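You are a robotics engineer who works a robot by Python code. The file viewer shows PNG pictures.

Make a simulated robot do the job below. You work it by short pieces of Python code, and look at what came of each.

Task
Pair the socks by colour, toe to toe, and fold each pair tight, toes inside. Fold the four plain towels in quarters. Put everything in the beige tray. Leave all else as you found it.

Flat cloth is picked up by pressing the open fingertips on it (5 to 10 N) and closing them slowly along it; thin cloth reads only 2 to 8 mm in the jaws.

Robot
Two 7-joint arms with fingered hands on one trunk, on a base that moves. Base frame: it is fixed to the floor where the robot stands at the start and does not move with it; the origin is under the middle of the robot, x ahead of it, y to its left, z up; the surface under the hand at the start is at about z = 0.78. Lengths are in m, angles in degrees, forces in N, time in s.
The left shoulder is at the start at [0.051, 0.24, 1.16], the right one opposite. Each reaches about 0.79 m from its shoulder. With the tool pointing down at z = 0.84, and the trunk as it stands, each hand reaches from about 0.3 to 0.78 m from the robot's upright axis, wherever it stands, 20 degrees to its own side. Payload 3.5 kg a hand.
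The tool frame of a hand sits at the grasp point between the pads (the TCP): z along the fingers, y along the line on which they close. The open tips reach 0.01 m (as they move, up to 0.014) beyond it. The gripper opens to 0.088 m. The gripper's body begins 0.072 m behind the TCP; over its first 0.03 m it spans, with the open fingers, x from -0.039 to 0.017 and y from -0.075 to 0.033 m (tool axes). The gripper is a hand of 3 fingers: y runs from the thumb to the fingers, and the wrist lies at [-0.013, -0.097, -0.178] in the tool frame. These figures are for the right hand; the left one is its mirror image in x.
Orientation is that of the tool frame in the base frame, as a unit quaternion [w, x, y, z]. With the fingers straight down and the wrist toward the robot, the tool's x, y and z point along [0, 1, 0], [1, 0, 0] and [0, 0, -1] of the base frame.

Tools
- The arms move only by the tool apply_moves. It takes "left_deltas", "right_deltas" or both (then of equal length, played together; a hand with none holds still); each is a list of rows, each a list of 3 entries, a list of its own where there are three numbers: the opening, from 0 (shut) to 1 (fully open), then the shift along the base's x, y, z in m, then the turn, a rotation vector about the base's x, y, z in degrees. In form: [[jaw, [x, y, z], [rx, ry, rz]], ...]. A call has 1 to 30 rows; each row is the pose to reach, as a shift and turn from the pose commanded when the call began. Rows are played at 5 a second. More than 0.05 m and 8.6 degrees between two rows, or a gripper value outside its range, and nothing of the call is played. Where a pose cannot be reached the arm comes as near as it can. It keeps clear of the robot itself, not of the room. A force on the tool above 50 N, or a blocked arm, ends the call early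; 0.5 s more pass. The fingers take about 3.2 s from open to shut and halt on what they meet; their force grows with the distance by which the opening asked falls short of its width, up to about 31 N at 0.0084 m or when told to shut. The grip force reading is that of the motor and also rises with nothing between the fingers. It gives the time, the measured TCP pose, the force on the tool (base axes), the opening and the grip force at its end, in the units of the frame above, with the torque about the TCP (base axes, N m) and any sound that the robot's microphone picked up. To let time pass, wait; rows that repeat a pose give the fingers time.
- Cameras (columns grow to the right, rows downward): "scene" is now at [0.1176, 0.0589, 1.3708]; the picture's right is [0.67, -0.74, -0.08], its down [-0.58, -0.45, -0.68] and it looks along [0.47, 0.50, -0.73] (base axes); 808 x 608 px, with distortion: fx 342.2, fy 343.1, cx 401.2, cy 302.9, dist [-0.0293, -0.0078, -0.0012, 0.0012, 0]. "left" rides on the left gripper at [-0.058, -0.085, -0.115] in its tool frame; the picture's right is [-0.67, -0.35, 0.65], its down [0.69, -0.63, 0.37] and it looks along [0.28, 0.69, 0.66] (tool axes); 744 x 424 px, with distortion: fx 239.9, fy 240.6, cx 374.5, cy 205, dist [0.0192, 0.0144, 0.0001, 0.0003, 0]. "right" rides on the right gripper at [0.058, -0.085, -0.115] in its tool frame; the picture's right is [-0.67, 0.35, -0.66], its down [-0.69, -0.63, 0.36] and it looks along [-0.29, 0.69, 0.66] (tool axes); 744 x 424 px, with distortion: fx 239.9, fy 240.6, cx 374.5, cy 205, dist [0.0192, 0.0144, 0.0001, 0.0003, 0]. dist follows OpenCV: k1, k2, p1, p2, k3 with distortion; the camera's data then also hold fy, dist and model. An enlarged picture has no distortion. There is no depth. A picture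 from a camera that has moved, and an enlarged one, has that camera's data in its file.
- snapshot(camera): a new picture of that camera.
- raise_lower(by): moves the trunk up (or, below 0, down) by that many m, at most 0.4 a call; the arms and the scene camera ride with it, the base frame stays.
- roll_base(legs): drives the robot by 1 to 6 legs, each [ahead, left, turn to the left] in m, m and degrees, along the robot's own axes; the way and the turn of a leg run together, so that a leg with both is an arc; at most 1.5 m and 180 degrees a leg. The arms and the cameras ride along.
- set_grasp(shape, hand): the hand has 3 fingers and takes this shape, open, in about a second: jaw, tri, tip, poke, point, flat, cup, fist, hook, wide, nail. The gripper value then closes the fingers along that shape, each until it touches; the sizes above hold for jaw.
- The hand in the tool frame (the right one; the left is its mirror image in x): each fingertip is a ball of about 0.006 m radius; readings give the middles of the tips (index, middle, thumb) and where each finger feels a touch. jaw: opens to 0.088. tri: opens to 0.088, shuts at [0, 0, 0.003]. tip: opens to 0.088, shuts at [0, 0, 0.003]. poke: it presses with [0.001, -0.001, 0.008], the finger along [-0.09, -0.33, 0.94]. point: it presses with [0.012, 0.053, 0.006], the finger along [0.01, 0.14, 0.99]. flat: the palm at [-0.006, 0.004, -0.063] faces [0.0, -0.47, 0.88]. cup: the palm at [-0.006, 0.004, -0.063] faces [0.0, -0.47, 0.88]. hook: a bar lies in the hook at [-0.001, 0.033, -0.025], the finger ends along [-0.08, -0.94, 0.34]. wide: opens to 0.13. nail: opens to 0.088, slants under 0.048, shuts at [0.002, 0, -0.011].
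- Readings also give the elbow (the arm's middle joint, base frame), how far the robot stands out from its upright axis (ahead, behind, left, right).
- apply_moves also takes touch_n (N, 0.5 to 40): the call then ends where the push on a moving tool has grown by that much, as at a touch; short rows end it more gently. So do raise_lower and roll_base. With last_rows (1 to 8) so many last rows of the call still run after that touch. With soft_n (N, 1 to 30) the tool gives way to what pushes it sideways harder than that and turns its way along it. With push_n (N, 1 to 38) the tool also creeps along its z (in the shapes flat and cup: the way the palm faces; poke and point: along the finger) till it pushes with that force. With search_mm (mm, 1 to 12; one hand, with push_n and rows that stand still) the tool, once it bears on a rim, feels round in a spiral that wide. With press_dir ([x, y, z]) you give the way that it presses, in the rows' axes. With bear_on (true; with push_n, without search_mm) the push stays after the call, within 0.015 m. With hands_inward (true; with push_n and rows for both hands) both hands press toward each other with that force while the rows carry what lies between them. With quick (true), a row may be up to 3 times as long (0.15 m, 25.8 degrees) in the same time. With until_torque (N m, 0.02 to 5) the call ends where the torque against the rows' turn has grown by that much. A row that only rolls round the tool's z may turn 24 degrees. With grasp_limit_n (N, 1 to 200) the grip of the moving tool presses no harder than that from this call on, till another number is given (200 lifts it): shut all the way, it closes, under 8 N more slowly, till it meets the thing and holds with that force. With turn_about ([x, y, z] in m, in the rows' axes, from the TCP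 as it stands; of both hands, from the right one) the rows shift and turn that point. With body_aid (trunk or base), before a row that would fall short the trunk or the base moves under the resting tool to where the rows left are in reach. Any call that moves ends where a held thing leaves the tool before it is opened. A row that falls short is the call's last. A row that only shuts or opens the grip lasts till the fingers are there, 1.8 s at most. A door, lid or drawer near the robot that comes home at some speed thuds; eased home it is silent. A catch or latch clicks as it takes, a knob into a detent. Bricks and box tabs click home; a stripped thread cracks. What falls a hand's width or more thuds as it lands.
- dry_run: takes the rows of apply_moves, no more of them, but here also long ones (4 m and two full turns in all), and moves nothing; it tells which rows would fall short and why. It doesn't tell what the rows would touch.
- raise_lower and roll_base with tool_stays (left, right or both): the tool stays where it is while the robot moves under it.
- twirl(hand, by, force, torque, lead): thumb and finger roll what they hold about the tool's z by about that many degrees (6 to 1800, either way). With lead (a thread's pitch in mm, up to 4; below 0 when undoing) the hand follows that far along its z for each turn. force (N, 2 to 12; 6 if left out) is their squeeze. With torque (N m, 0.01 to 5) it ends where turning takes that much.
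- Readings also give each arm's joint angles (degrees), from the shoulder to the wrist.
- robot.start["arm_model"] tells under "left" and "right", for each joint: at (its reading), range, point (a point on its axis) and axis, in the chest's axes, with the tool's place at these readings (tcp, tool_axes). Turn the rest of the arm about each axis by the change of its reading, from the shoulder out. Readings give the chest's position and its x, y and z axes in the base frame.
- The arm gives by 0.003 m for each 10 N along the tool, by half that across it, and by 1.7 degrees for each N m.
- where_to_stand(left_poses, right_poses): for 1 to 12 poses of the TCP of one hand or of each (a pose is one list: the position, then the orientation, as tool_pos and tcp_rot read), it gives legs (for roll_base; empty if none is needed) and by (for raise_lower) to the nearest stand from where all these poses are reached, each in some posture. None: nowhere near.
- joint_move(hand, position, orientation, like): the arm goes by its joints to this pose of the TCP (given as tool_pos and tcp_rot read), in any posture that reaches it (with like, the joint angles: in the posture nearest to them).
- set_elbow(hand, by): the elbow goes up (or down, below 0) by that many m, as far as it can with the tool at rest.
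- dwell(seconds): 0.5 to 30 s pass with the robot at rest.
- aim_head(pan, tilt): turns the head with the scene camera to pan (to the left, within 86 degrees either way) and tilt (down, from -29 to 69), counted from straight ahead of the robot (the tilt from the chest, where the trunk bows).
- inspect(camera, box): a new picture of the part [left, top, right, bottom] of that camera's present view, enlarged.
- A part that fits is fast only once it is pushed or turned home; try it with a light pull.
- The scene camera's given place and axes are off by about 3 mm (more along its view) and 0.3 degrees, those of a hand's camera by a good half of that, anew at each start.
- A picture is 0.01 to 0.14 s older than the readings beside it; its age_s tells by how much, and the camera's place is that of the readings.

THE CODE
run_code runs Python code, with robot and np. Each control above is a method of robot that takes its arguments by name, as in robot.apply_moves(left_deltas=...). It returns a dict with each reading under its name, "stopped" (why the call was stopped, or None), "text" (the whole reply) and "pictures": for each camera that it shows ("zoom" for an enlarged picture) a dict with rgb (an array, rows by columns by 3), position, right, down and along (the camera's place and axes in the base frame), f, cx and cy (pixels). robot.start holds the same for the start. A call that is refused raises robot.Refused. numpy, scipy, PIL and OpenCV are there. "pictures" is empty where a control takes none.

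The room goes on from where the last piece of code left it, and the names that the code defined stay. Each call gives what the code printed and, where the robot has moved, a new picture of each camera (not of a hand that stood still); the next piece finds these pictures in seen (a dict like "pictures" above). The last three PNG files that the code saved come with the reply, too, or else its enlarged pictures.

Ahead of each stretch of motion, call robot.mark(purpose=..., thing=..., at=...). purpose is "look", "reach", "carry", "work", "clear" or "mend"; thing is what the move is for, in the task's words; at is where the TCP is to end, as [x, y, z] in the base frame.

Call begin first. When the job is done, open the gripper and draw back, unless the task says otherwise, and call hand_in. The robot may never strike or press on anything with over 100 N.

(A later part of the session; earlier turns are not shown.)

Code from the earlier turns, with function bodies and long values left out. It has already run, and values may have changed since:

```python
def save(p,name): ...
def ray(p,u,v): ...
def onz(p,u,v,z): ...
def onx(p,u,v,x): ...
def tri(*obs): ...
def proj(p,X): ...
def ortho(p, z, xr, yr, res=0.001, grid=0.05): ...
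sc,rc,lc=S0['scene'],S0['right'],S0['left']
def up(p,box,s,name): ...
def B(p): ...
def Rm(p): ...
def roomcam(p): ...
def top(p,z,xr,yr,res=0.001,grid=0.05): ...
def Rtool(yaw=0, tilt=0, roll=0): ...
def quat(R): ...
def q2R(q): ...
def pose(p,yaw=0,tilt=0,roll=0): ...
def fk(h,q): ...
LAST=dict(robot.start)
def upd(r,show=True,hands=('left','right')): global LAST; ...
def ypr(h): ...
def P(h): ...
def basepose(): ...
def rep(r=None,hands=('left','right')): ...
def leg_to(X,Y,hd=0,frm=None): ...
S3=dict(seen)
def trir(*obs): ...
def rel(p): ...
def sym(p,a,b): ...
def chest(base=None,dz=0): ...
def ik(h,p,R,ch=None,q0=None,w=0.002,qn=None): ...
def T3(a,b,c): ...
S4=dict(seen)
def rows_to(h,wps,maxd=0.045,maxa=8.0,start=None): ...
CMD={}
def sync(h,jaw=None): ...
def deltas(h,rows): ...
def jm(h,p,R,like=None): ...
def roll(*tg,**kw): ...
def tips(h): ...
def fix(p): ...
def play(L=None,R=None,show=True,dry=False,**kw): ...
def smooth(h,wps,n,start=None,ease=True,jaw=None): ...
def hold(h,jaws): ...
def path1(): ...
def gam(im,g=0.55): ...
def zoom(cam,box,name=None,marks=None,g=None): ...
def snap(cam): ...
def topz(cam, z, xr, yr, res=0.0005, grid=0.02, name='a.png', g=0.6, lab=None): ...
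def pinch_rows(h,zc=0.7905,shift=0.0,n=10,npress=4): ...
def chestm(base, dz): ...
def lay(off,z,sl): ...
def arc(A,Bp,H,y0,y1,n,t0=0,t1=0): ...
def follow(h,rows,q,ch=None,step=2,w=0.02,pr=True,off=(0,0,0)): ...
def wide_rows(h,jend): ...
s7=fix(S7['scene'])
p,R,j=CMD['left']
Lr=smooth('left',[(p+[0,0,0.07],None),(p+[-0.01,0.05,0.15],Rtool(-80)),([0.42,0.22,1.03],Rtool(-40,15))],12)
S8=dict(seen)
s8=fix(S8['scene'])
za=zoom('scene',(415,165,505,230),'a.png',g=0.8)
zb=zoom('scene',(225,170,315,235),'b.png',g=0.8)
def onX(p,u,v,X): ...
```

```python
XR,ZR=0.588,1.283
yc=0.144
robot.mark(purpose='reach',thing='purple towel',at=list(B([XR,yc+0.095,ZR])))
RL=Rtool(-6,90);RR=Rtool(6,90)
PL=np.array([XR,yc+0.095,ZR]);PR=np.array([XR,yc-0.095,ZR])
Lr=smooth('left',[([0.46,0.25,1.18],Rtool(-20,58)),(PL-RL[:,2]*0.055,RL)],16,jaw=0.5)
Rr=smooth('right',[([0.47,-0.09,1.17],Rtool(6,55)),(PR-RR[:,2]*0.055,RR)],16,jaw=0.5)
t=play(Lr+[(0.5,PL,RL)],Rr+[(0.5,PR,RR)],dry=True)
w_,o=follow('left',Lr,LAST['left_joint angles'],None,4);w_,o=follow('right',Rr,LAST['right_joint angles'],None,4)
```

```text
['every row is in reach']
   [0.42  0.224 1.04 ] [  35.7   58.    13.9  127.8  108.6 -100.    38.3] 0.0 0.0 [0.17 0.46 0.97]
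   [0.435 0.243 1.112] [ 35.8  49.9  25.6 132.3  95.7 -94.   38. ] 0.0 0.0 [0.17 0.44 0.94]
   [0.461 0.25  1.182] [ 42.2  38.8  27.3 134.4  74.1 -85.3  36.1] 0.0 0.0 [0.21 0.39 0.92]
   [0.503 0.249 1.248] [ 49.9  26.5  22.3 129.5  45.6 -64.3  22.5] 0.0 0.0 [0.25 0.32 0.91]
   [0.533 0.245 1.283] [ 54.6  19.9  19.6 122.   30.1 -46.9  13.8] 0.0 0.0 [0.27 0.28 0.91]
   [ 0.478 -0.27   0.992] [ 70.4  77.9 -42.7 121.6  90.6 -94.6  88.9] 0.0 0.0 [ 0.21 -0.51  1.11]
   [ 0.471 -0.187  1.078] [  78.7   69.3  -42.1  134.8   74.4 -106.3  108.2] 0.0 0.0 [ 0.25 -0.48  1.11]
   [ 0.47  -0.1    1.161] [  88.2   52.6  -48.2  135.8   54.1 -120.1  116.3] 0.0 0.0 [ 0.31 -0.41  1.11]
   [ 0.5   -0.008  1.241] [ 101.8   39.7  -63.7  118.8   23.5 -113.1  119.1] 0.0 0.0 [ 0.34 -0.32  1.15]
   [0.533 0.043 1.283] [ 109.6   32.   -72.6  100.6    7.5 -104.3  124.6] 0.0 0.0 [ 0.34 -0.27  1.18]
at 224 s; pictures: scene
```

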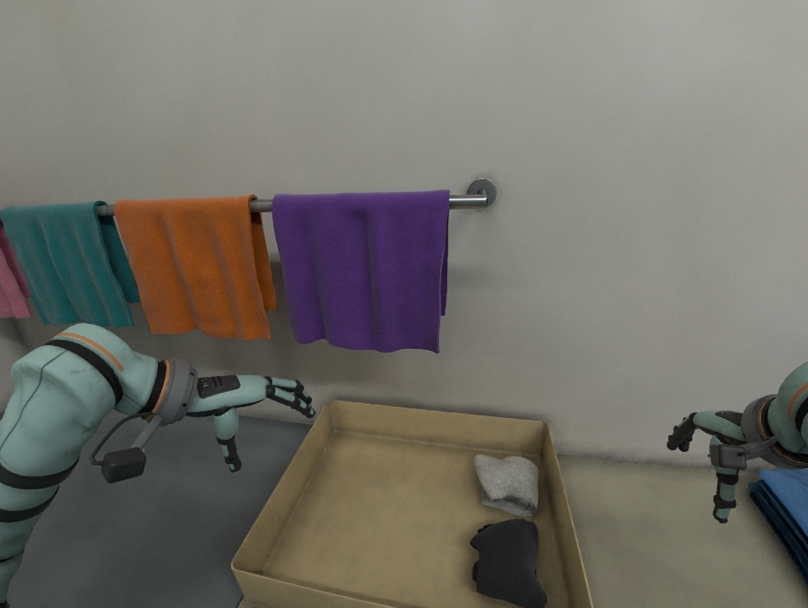

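```python
r=upd(robot.raise_lower(by=0.09));sync('left');sync('right')
Lr=smooth('left',[([0.46,0.25,1.20],Rtool(-20,55)),(PL-RL[:,2]*0.05,RL)],14,jaw=0.5)
Rr=smooth('right',[([0.47,-0.09,1.19],Rtool(6,50)),(PR-RR[:,2]*0.05,RR)],14,jaw=0.5)
t=play(Lr+[(0.5,PL,RL)],Rr+[(0.5,PR,RR)],dry=True)
if 'short' not in t: r=play(Lr,Rr)
```

```text
left p [0.4206 0.2216 1.1194] ytr [-40.1  15.2   0.3] F [-0.5  0.6  2. ] open 0.0792 grip 0.1 q [39.8, 83.2, -16.3, 121.1, 106.2, -62.7, 24.7] elb [0.11 0.5  1.19]
  right p [ 0.481  -0.2807  1.0688] ytr [-0.2  0.1  0.2] F [-1.8  0.3 -0.1] open 0.078 grip 0.1 q [69.5, 74.0, -51.4, 111.6, 89.8, -88.5, 81.4] elb [ 0.19 -0.5   1.21]
  t 227.4 base [-0.047 -0.021 -0.1  ] chest [-0.048 -0.021  1.195] pitch 5.4 out [0.6, 0.26, 0.59, 0.55]
['every row is in reach']
  left p [0.5371 0.2441 1.2838] ytr [-70.3  89.7  64.2] F [2.3 0.7 2.1] open 0.0438 grip 0.0 q [34.8, 25.6, 6.8, 115.7, 2.6, -22.6, 33.8] elb [0.18 0.33 0.97]
code9:7: UserWarning: Gimbal lock detected. Setting third angle to zero since it is not possible to uniquely determine all angles.
  if show: rep(r,hands)
  right p [0.5373 0.0452 1.2841] ytr [ 5.8 90.   0. ] F [ 1.1 -0.2 -0.9] open 0.0444 grip 0.2 q [91.9, 25.9, -75.3, 94.4, -7.1, -101.5, 129.5] elb [ 0.31 -0.27  1.2 ]
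  t 232.3 base [-0.047 -0.021 -0.1  ] chest [-0.048 -0.021  1.195] pitch 5.4 out [0.6, 0.26, 0.42, 0.32]
   left joints allow a turn about the tool's z of : [260.0, -40.0]
   right joints allow a turn about the tool's z of : [80.0, -140.0]
at 232 s; pictures: scene, right, left
```

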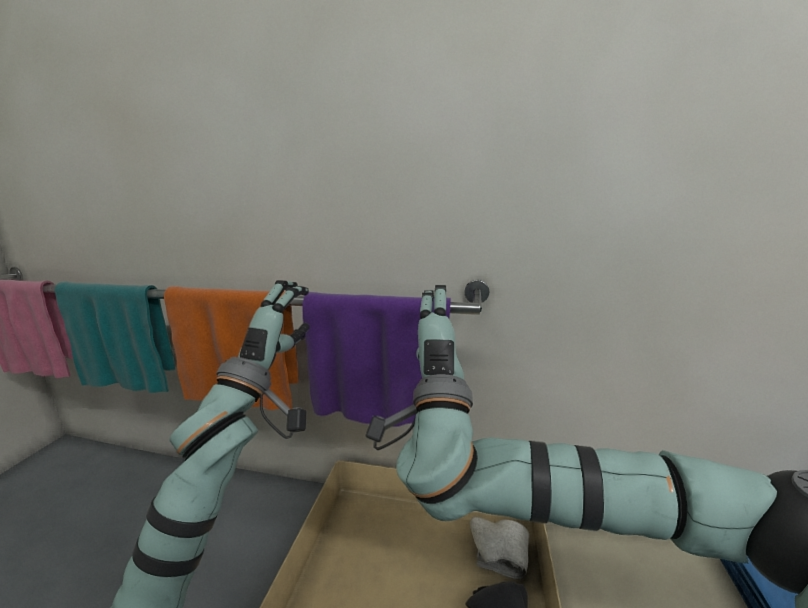

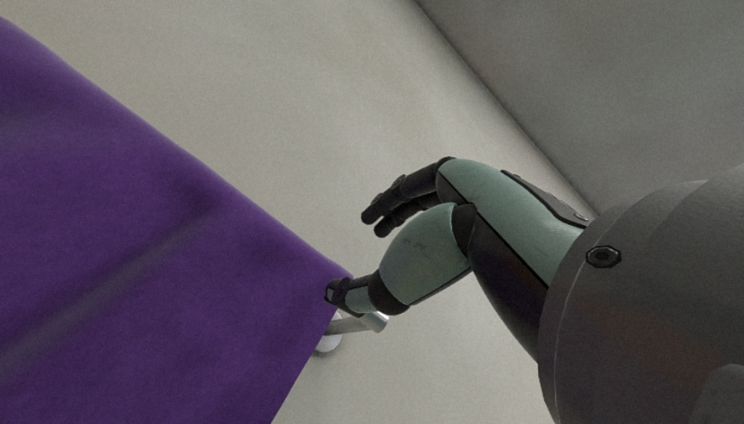

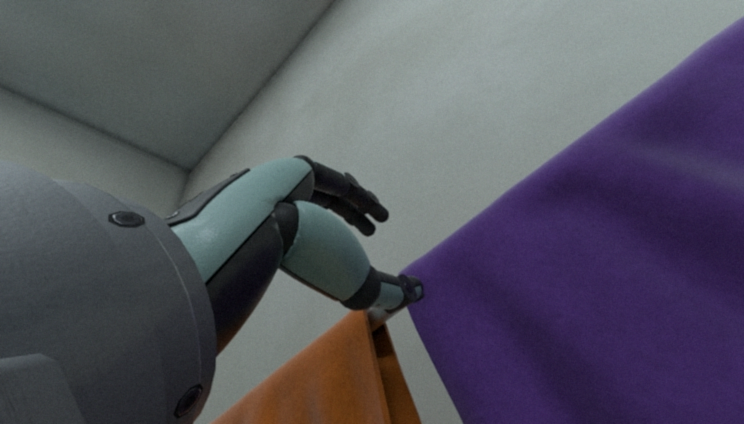

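```python
import warnings;warnings.filterwarnings('ignore')
railpts=np.array([[XR,y,ZR] for y in (-0.019,0.0,0.024,0.264,0.28,0.30)])
zr=zoom('right',(300,250,420,370),'a.png',marks=railpts,g=0.8)
zl=zoom('left',(340,250,460,370),'b.png',marks=railpts,g=0.8)
zs=zoom('scene',(260,265,350,345),'c.png',marks=np.r_[railpts,tips('left')],g=0.8)
```

```text
at 232 s; pictures: a.png, b.png, c.png
```

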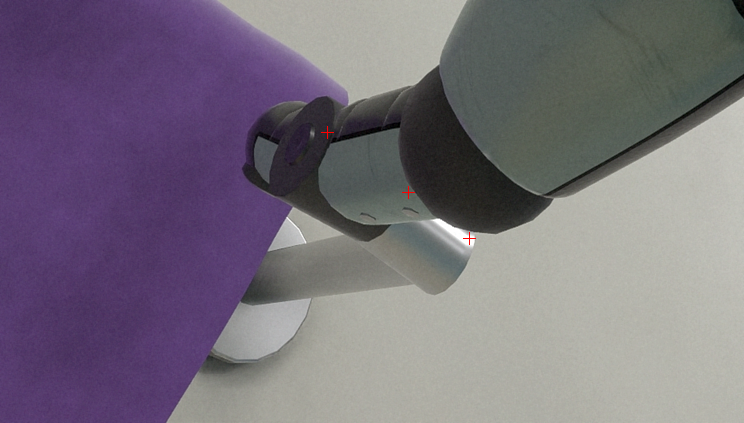

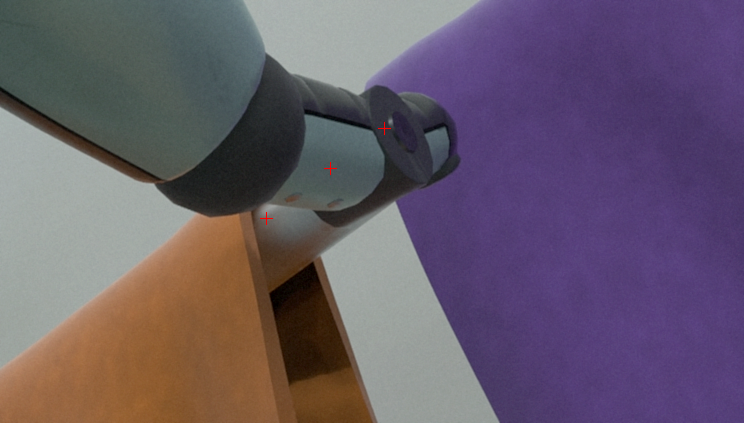

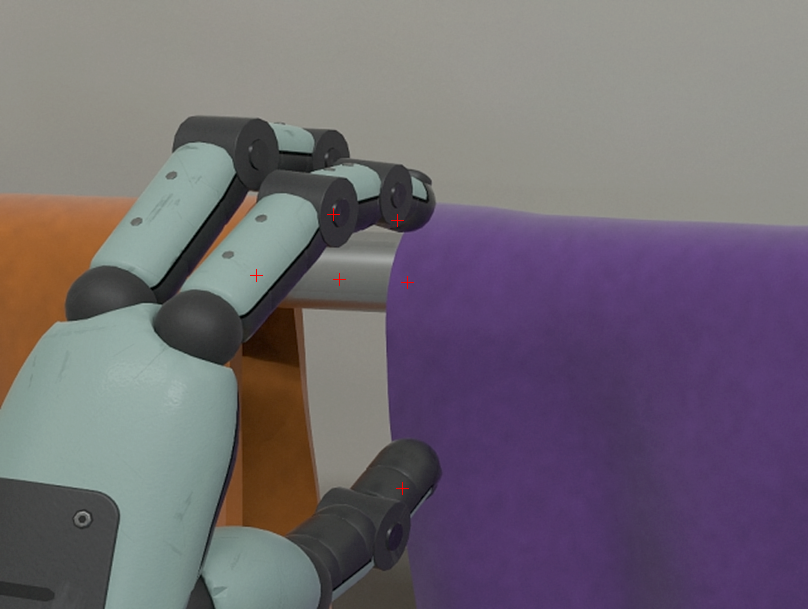

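```python
XR,ZR=0.593,1.282
PL=np.array([XR-0.003,yc+0.094,ZR]);PR=np.array([XR-0.003,yc-0.094,ZR])
Lr=smooth('left',[(PL,RL)],6,jaw=0.48);Rr=smooth('right',[(PR,RR)],6,jaw=0.48)
r=play(Lr,Rr,show=False)
r=play(hold('left',[0,0]),hold('right',[0,0]),grasp_limit_n=9)
print(LAST['left_fingertips'],LAST['right_fingertips']);print([ (k,v) for k,v in r.items() if 'touch' in k])
zr=zoom('right',(280,170,460,340),'a.png',g=0.8)
zl=zoom('left',(300,170,480,340),'b.png',g=0.8)
zs=zoom('scene',(260,265,350,345),'c.png',g=0.8)
```

```text
left p [0.5866 0.2374 1.2845] ytr [-123.4   89.7  117.3] F [0.8 1.2 5. ] open 0.0119 grip 9.2 q [41.5, 23.5, 5.7, 103.1, -1.2, -15.2, 31.1] elb [0.2  0.31 0.99]
  right p [0.5869 0.0506 1.2851] ytr [ 5.8 90.   0. ] F [-1.4  0.5  2.3] open 0.0128 grip 8.9 q [94.8, 22.8, -78.2, 80.0, -10.2, -92.3, 134.2] elb [ 0.31 -0.25  1.21]
  t 236.6 base [-0.047 -0.021 -0.1  ] chest [-0.05  -0.021  1.195] pitch 5.3 out [0.65, 0.26, 0.4, 0.31]
   left_mean force : [0.93, 1.02, 3.93]
   right_mean force : [0.07, 0.94, 0.87]
   left joints allow a turn about the tool's z of : [260.0, -40.0]
   right joints allow a turn about the tool's z of : [70.0, -160.0]
[[-0.0039, 0.0099, 0.0041], [0.0087, 0.0118, 0.0046], [0.0001, -0.0207, 0.0035]] [[0.0054, 0.0094, 0.0051], [-0.0094, 0.0108, 0.0048], [0.0, -0.0222, 0.0033]]
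[]
at 238 s; pictures: scene, right, left, a.png, b.png, c.png
```

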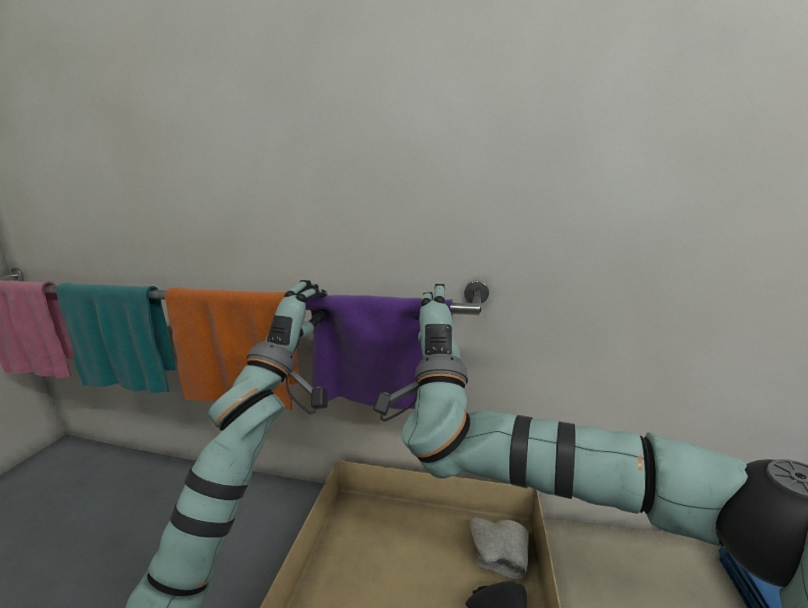

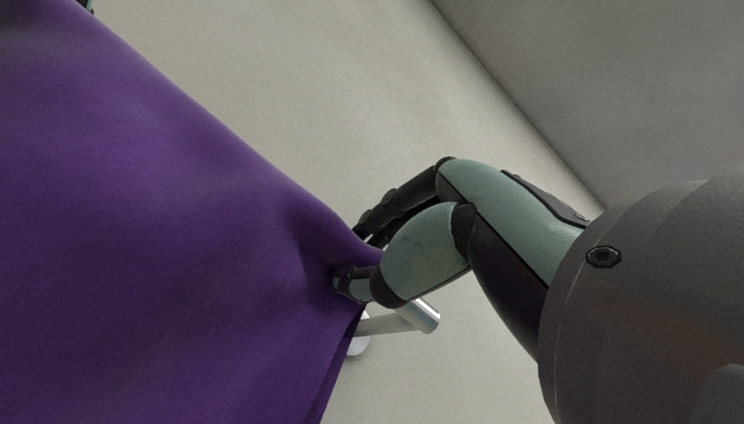

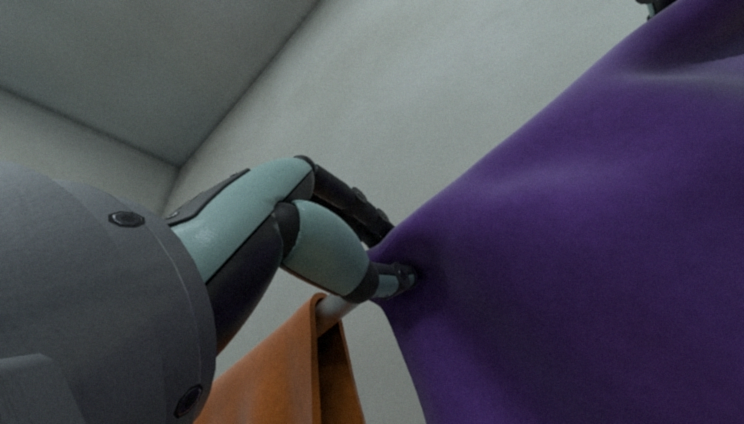

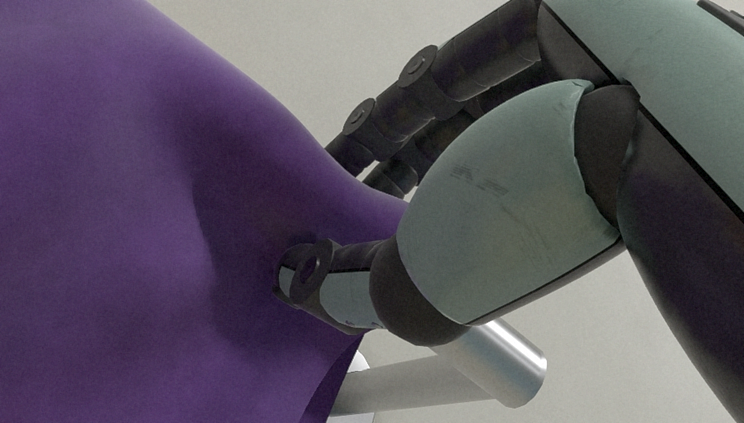

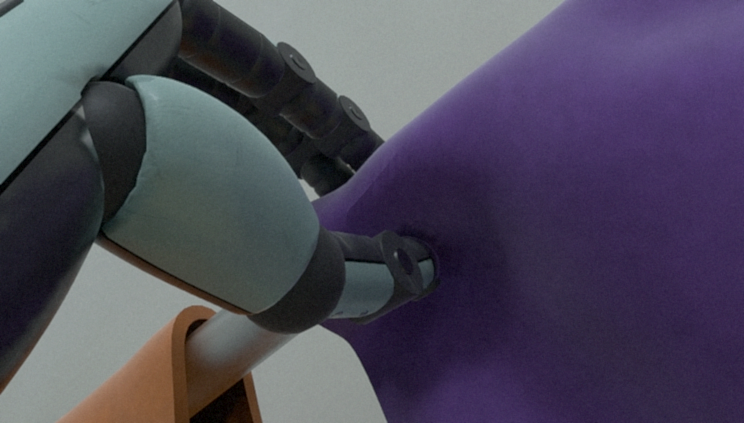

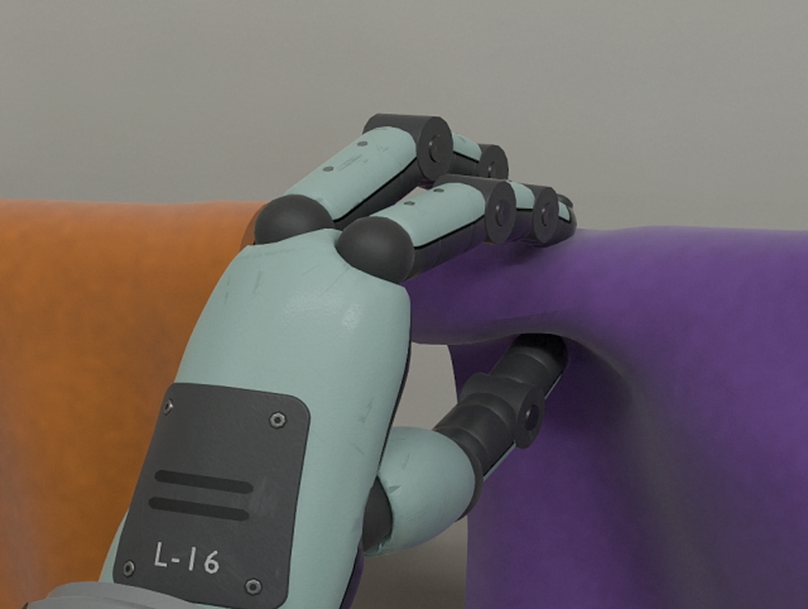

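```python
robot.mark(purpose='work',thing='purple towel: draw off the rail',at=list(B([0.45,yc+0.095,1.40])))
def back_rows(h,zc,n=13,d=0.03):
    p,R,j=CMD[h];out=[]
    for i in range(1,n+1):
        out.append((0.0,np.array([p[0]-d*i/n,p[1],p[2]+(zc-p[2])*min(1,i/5)]),R))
    return out+[out[-1]]
r=play(back_rows('left',1.2795),back_rows('right',1.2795),grasp_limit_n=12)
print(LAST['left_fingertips'],LAST['right_fingertips'])
zr=zoom('right',(280,170,460,340),'a.png',g=0.8)
zl=zoom('left',(300,170,480,340),'b.png',g=0.8)
zs=zoom('scene',(240,255,500,450),'c.png',g=0.8)
```

```text
left p [0.5587 0.2375 1.2802] ytr [-96.9  89.9  90.7] F [ 4.7 -0.3  1.6] open 0.0 grip 11.7 q [37.4, 23.7, 6.1, 110.8, 0.6, -19.5, 32.1] elb [0.19 0.32 0.98]
  right p [0.5591 0.0511 1.2802] ytr [ 6.1 90.   0. ] F [ 0.8  1.3 -0.4] open 0.0 grip 12.3 q [93.3, 24.2, -77.2, 88.0, -8.4, -98.1, 132.2] elb [ 0.31 -0.26  1.21]
  t 240.9 base [-0.047 -0.021 -0.1  ] chest [-0.048 -0.021  1.195] pitch 5.4 out [0.62, 0.26, 0.4, 0.31]
   left joints allow a turn about the tool's z of : [260.0, -40.0]
   right joints allow a turn about the tool's z of : [70.0, -160.0]
[[-0.0102, 0.0008, 0.0029], [0.0086, 0.001, 0.0034], [-0.002, -0.0116, 0.0018]] [[0.0074, 0.0009, 0.0032], [-0.0091, 0.0025, 0.0028], [0.0001, -0.0119, 0.0019]]
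at 243 s; pictures: scene, right, left, a.png, b.png, c.png
```

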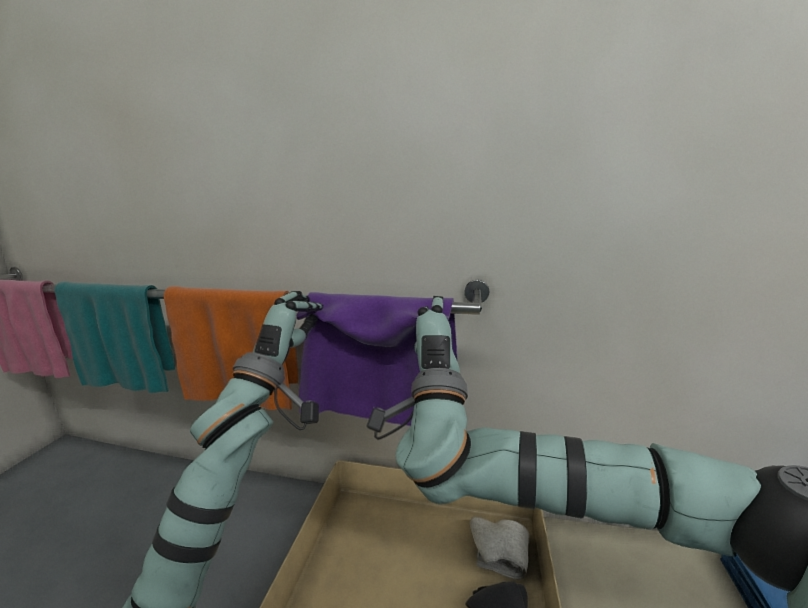

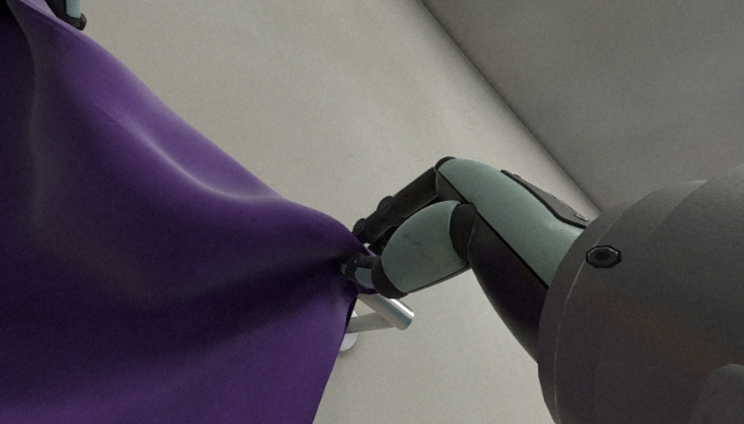

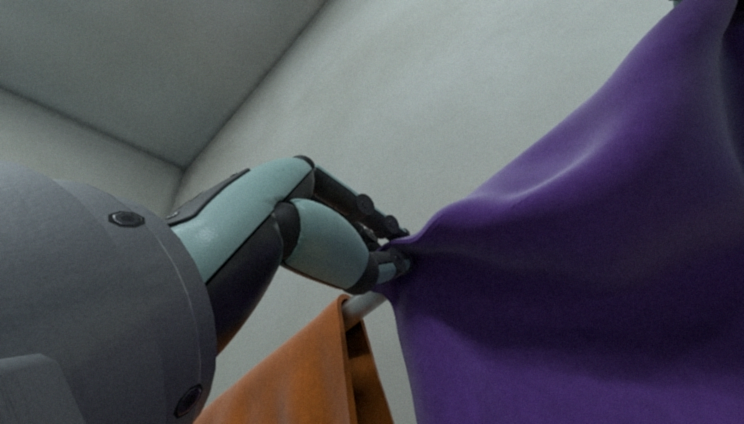

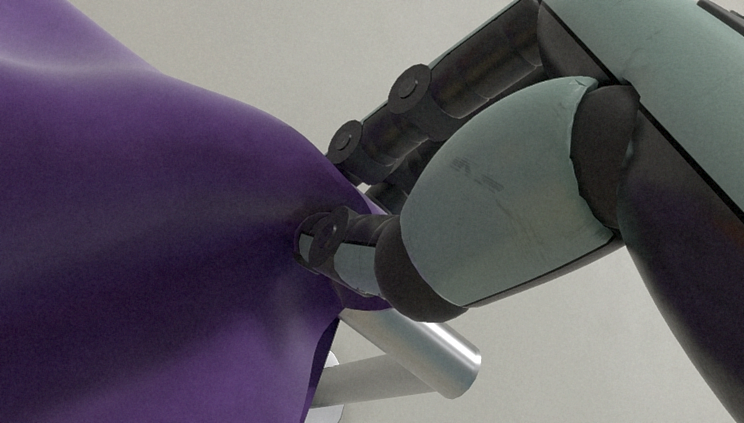

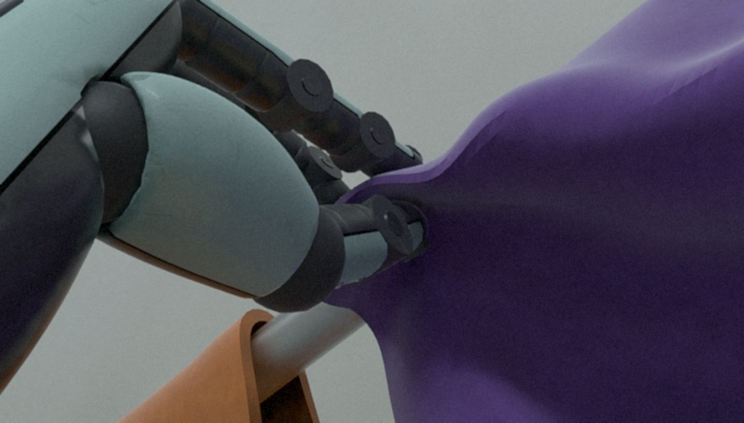

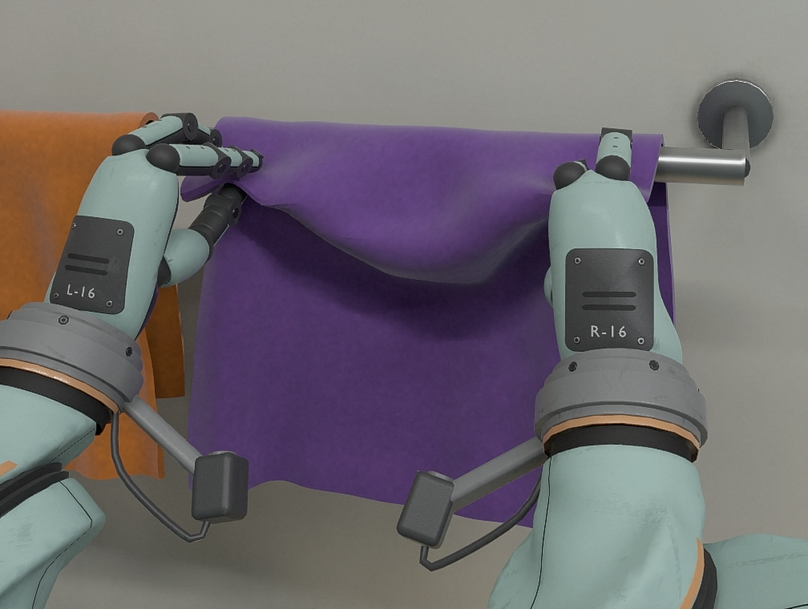

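```python
pl,pr=CMD['left'][0],CMD['right'][0]
Lr=smooth('left',[([0.525,pl[1]+0.002,1.35],Rtool(-6,78)),([0.50,pl[1]+0.003,1.43],Rtool(-6,60)),([0.48,pl[1]+0.003,1.47],Rtool(-6,48))],14)
Rr=smooth('right',[([0.525,pr[1]-0.002,1.35],Rtool(6,78)),([0.50,pr[1]-0.003,1.43],Rtool(6,60)),([0.48,pr[1]-0.003,1.47],Rtool(6,48))],14)
t=play(Lr,Rr,dry=True)
if 'short' not in t: r=play(Lr,Rr,grasp_limit_n=22)
```

```text
['every row is in reach']
  left p [0.4789 0.2415 1.4708] ytr [-6.  47.8 -0.3] F [2.2 1.4 0.6] open 0.0 grip 22.1 q [86.5, 54.0, -1.3, 101.5, 79.1, -112.9, 62.1] elb [0.26 0.38 1.25]
  right p [0.4795 0.0485 1.4711] ytr [ 6.  48.   0.1] F [-0.9  0.9 -0.9] open 0.0 grip 21.8 q [119.1, 24.9, -44.1, 80.3, 64.4, -111.2, 94.6] elb [ 0.27 -0.23  1.36]
  t 246.0 base [-0.047 -0.021 -0.1  ] chest [-0.049 -0.02   1.196] pitch 5.3 out [0.54, 0.26, 0.48, 0.3]
   left joints allow a turn about the tool's z of : [120.0, -50.0]
   right joints allow a turn about the tool's z of : [50.0, -110.0]
at 246 s; pictures: scene, right, left
```

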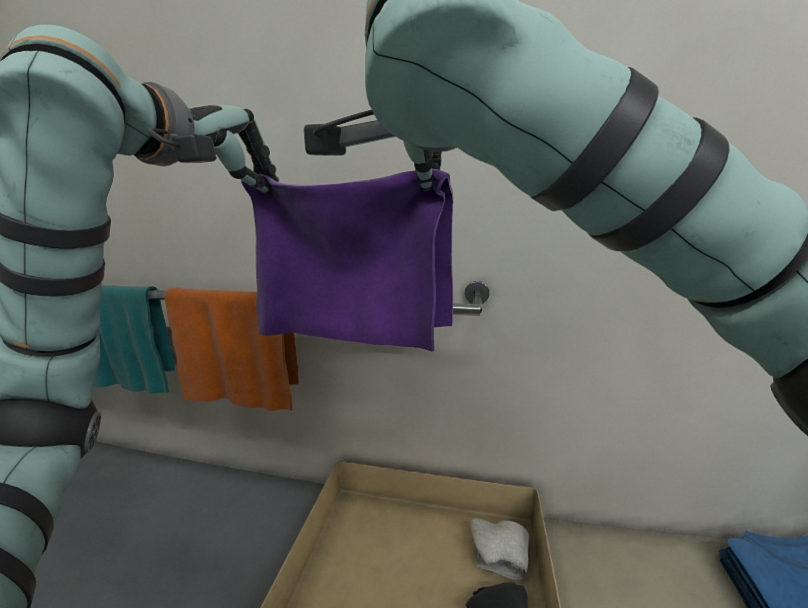

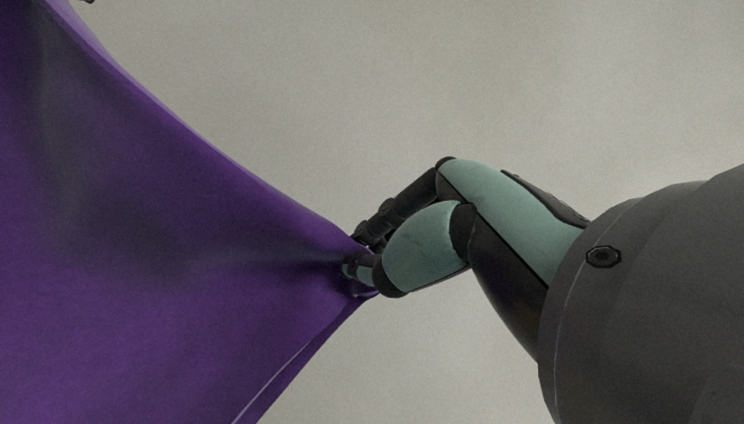

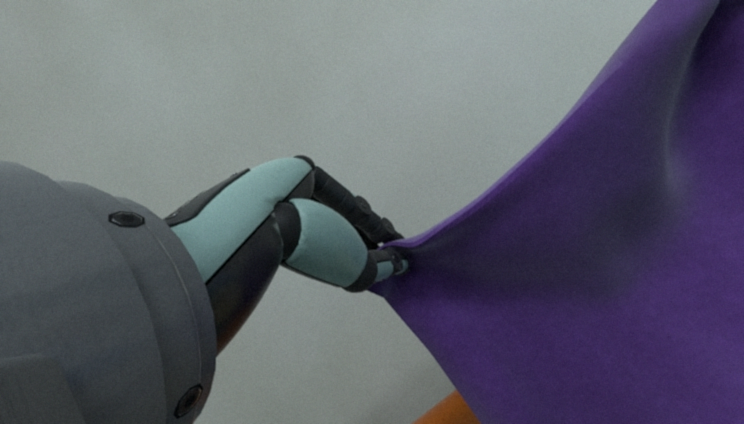

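```python
zs=zoom('scene',(235,150,495,370),'a.png',g=0.7)
zs2=zoom('scene',(390,160,490,360),'b.png',g=0.7)
s=snap('scene')
for X in (0.46,0.48,0.50,0.52,0.54): print(X,onX(s,434,350,X),onX(s,260,334,X),onX(s,452,326,X))
```

```text
0.46 [0.46   0.036  1.2748] [0.46  0.267 1.28 ] [0.46   0.0156 1.3067]
0.48 [0.48   0.038  1.2654] [0.48   0.2814 1.2708] [0.48   0.0165 1.2989]
0.5 [0.5   0.04  1.256] [0.5    0.2958 1.2616] [0.5    0.0174 1.2912]
0.52 [0.52   0.042  1.2465] [0.52   0.3102 1.2525] [0.52   0.0183 1.2835]
0.54 [0.54   0.044  1.2371] [0.54   0.3246 1.2433] [0.54   0.0192 1.2757]
at 249 s; pictures: a.png, b.png
```

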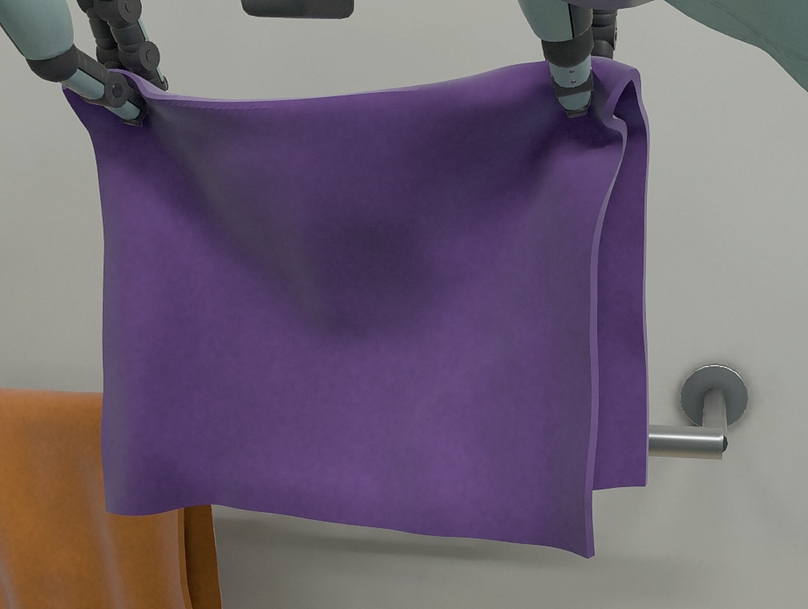

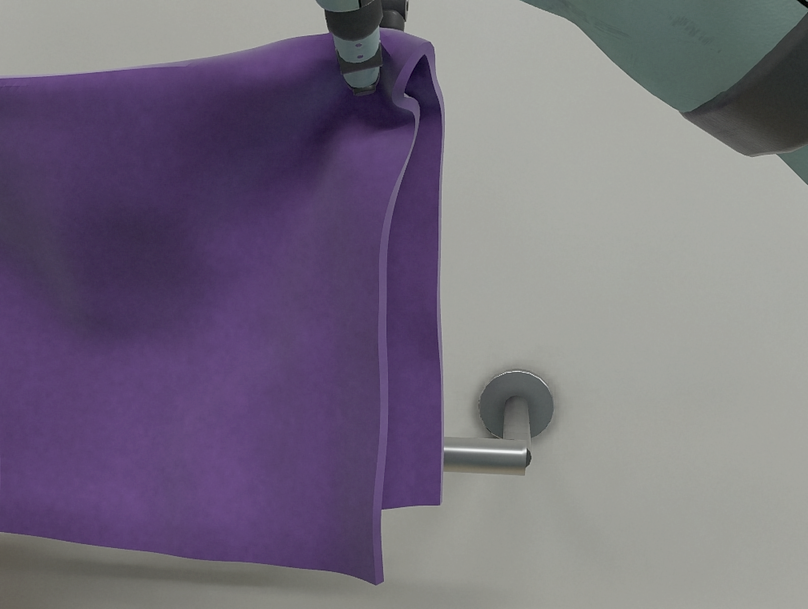

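```python
print('stack',Rm(onz(s7,629,250,0.785)).round(3),Rm(onz(s7,697,385,0.785)).round(3),Rm(onz(s7,640,232,0.84)).round(3))
YC=-0.325
robot.mark(purpose='carry',thing='purple towel',at=list(B([0.40,YC+0.097,0.805])))
b=basepose()
# hands come down and in front of the chest, clear of the rail; then the base rolls right
Lr=smooth('left',[([0.455,0.19,1.36],Rtool(-6,36)),([0.47,b[1]+0.097,1.21],Rtool(-6,24))],11)
Rr=smooth('right',[([0.455,0.19-0.194,1.36],Rtool(6,36)),([0.47,b[1]-0.097,1.21],Rtool(6,24))],11)
t=play(Lr,Rr,dry=True)
if 'short' not in t:
    r=play(Lr,Rr)
    upd(robot.aim_head(pan=0,tilt=40),False)
    r=roll((-0.04,YC,0))
    r=upd(robot.raise_lower(by=-0.11));sync('left');sync('right')
```

```text
stack [ 0.64  -0.511  0.785] [ 0.337 -0.503  0.785] [ 0.635 -0.501  0.84 ]
['every row is in reach']
  left p [0.469  0.0741 1.2103] ytr [-5.9 23.7 -0.1] F [0.8 0.5 2.1] open 0.0 grip 22.2 q [75.0, 42.1, -30.7, 120.3, 82.1, -129.2, 103.4] elb [0.28 0.34 1.17]
  right p [ 0.4693 -0.1179  1.2112] ytr [ 6.  24.  -0.1] F [-0.4  0.6 -1.7] open 0.0 grip 22.4 q [80.8, 48.8, -39.2, 120.0, 81.9, -119.4, 104.4] elb [ 0.27 -0.4   1.2 ]
  t 252.0 base [-0.047 -0.021 -0.1  ] chest [-0.048 -0.022  1.195] pitch 5.4 out [0.54, 0.26, 0.43, 0.45]
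   left joints allow a turn about the tool's z of : [140.0, -40.0]
   right joints allow a turn about the tool's z of : [40.0, -140.0]
  left p [ 0.4762 -0.2301  1.2105] ytr [-5.5 23.8 -0. ] F [ 1.5 -0.   1.2] open 0.0 grip 21.9 q [75.0, 42.1, -30.7, 120.3, 82.1, -129.2, 103.4] elb [0.29 0.03 1.17]
  right p [ 0.478  -0.4218  1.2103] ytr [ 6.4 24.   0. ] F [-1.7 -0.6  0.2] open 0.0 grip 22.2 q [80.7, 48.7, -39.3, 120.0, 81.7, -119.4, 104.4] elb [ 0.29 -0.7   1.2 ]
  t 256.3 base [-0.042 -0.323  0.4  ] chest [-0.04  -0.33   1.195] pitch 5.4 out [0.54, 0.26, 0.43, 0.45]
  left p [ 0.4746 -0.2283  1.1027] ytr [-5.3 24.1 -0.1] F [ 2.1 -0.6  0.8] open 0.0 grip 22.3 q [100.4, 62.1, -50.5, 128.7, 91.0, -115.9, 116.1] elb [0.3  0.08 1.15]
  right p [ 0.4766 -0.4202  1.1027] ytr [ 6.4 24.3 -0. ] F [ 0.5  0.4 -1.1] open 0.0 grip 21.8 q [102.3, 62.3, -52.9, 128.3, 89.8, -113.3, 115.6] elb [ 0.3  -0.73  1.16]
  t 258.7 base [-0.042 -0.323  0.4  ] chest [ 0.    -0.328  1.08 ] pitch 13.2 out [0.54, 0.26, 0.47, 0.47]
at 259 s; pictures: scene, right, left
```

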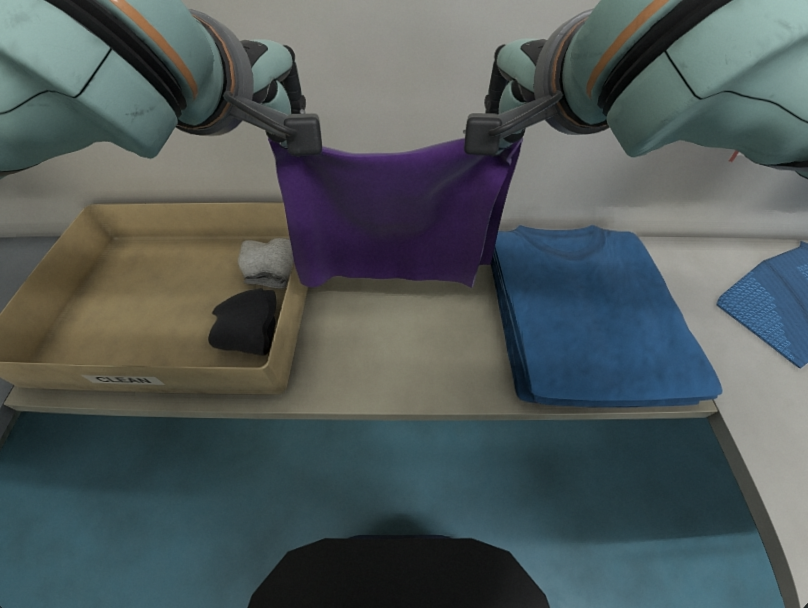

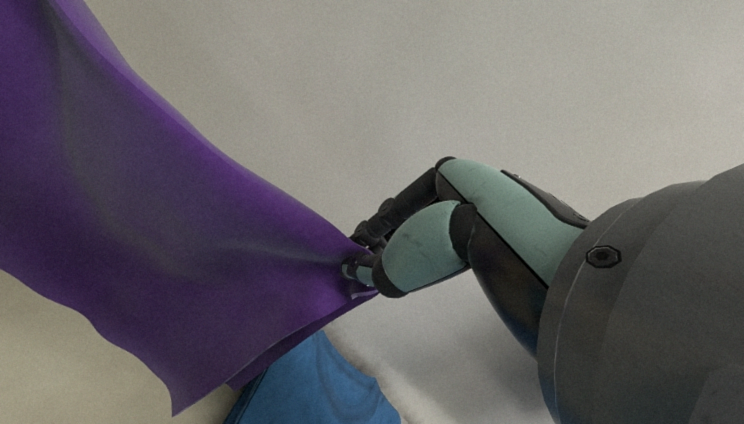

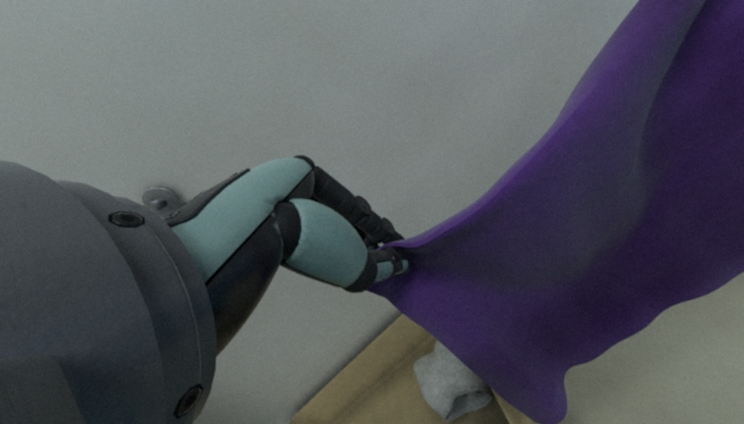

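```python
s=fix(seen['scene'])
print('front R',trir((s,472,287),(seen['right'],173,415)),'back R',trir((s,490,264),(seen['right'],237,390)),'front L',trir((s,303,286),(seen['left'],563,420)))
def two(wps,n,yc,half=0.098,yaw=6,jaw=None):
    L=smooth('left',[([x,(w[3] if len(w)>3 else yc)+half,z],Rtool(-yaw,t)) for w in wps for x,z,t in [w[:3]]],n,jaw=jaw)
    R=smooth('right',[([x,(w[3] if len(w)>3 else yc)-half,z],Rtool(yaw,t)) for w in wps for x,z,t in [w[:3]]],n,jaw=jaw)
    return L,R
YC=-0.33
L1,R1=two([(0.56,1.05,22),(0.615,1.005,20)],7,YC)
t=play(L1,R1,dry=True)
```

```text
front R (array([ 0.451 , -0.4262,  0.907 ]), [0.0012, 0.0012]) back R (array([ 0.4728, -0.4506,  0.9294]), [0.0004, 0.0004]) front L (array([ 0.4389, -0.2089,  0.9249]), [0.0075, 0.0075])
['every row is in reach']
at 261 s; pictures: scene
```

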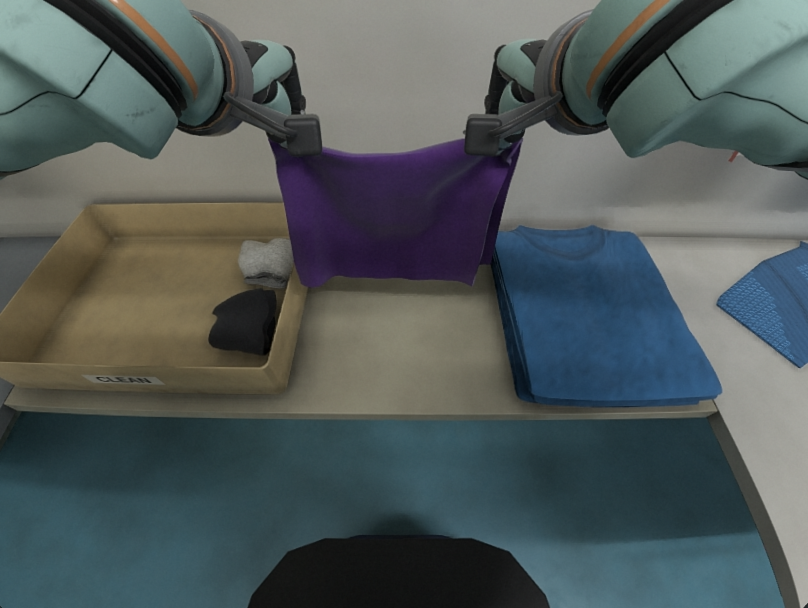

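```python
L1,R1=two([(0.56,1.05,22),(0.628,1.0,20)],7,YC)
r=play(L1,R1,show=False)
L2,R2=two([(0.595,0.975,20),(0.545,0.94,20),(0.49,0.885,20)],10,YC)
r=play(L2,R2)
zs=zoom('scene',(270,150,540,400),'a.png',g=0.7)
```

```text
left p [ 0.4916 -0.231   0.8826] ytr [-6.3 19.7  0.1] F [ 1.6 -0.7  3.8] open 0.0 grip 21.9 q [69.1, 52.6, -59.2, 128.1, 51.1, -102.7, 110.6] elb [0.29 0.08 0.99]
  right p [ 0.4908 -0.4282  0.8825] ytr [ 6.4 19.8 -0.1] F [-1.4 -0.3 -0.6] open 0.0 grip 22.0 q [70.6, 54.5, -61.3, 128.8, 51.0, -101.6, 112.3] elb [ 0.29 -0.74  1.  ]
  t 265.8 base [-0.042 -0.323  0.4  ] chest [ 1.000e-03 -3.280e-01  1.079e+00] pitch 13.3 out [0.56, 0.26, 0.47, 0.48]
   left joints allow a turn about the tool's z of : [310.0, -40.0]
   right joints allow a turn about the tool's z of : [40.0, -310.0]
at 266 s; pictures: scene, right, left, a.png
```

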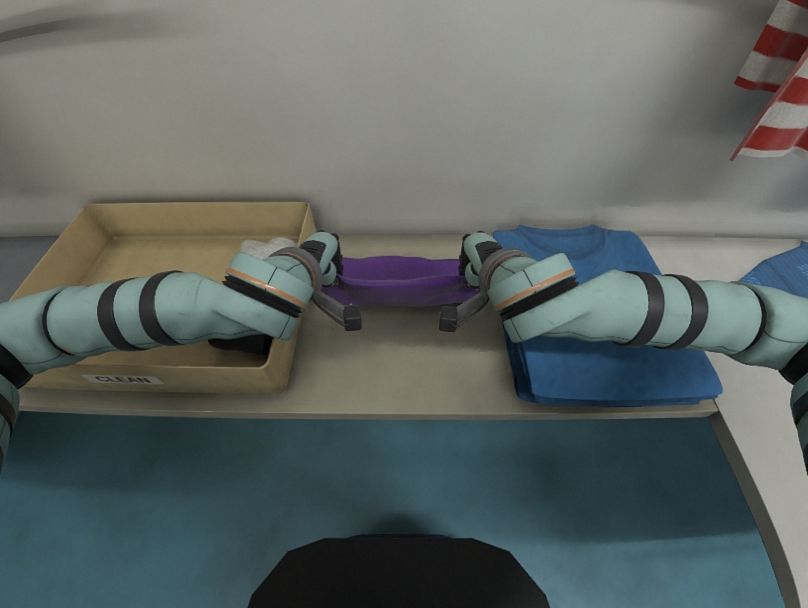

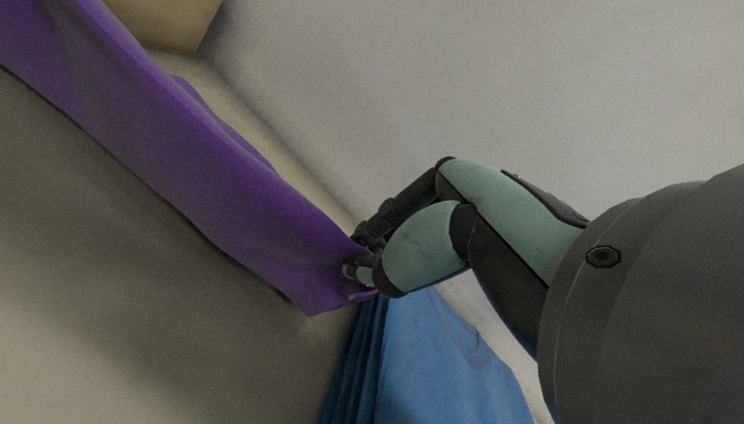

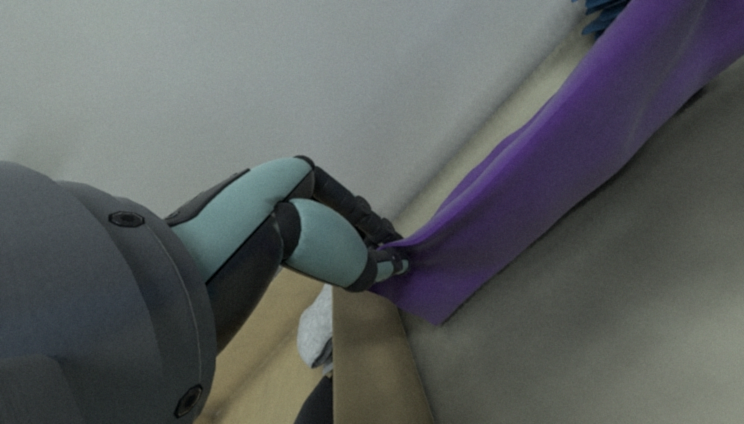

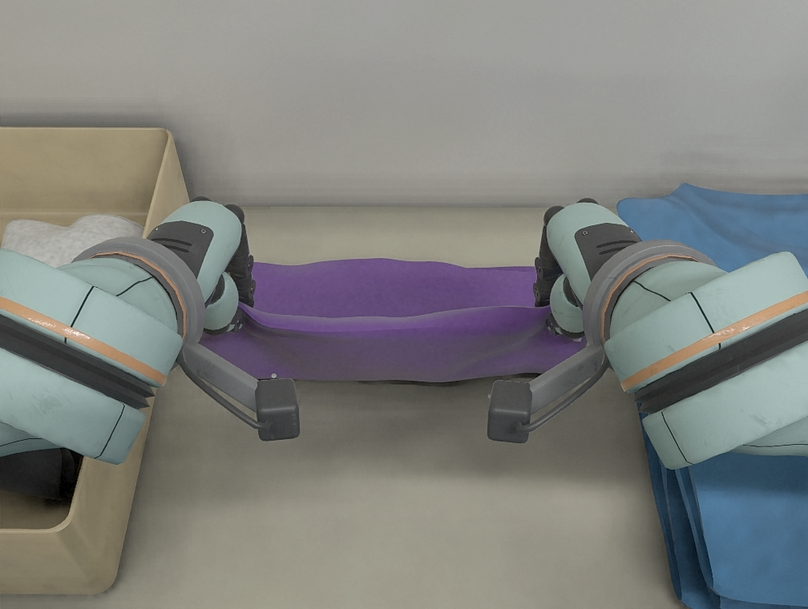

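```python
L3,R3=two([(0.445,0.838,14),(0.408,0.806,10)],7,YC)
t=play(L3,R3,dry=True)
w_,o=follow('left',L3,LAST['left_joint angles'],None,3)
if 'short' not in t:
    r=play(L3,R3)
    zs=zoom('scene',(270,200,540,420),'a.png',g=0.7)
```

```text
['every row is in reach']
   [ 0.483 -0.232  0.877] [  68.1   52.5  -59.7  128.9   50.9 -103.6  111.8] 0.0 0.0 [0.29 0.08 0.99]
   [ 0.441 -0.232  0.834] [  63.5   51.3  -62.8  132.5   51.6 -107.8  116.1] 0.0 0.0 [0.28 0.08 0.97]
   [ 0.408 -0.232  0.806] [  59.9   50.2  -65.3  135.1   51.3 -111.1  119.4] 0.0 0.0 [0.27 0.08 0.95]
   [ 0.408 -0.232  0.806] [  59.9   50.2  -65.3  135.1   51.3 -111.1  119.4] 0.0 0.0 [0.27 0.08 0.95]
  left p [ 0.4092 -0.2309  0.8035] ytr [-5.9  9.6 -0.4] F [ 1.6 -0.7  2.6] open 0.0 grip 21.8 q [59.7, 50.1, -65.0, 134.8, 51.3, -110.7, 119.1] elb [0.27 0.08 0.95]
  right p [ 0.4086 -0.4278  0.8039] ytr [ 6.2  9.5 -0. ] F [ 0.1  0.2 -0.7] open 0.0 grip 21.9 q [61.6, 51.7, -67.2, 135.4, 51.8, -109.9, 120.6] elb [ 0.27 -0.74  0.96]
  t 267.6 base [-0.042 -0.323  0.4  ] chest [ 0.    -0.328  1.08 ] pitch 13.2 out [0.48, 0.26, 0.47, 0.48]
   left joints allow a turn about the tool's z of : [70.0, -30.0]
   right joints allow a turn about the tool's z of : [30.0, -70.0]
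at 268 s; pictures: scene, right, left, a.png
```

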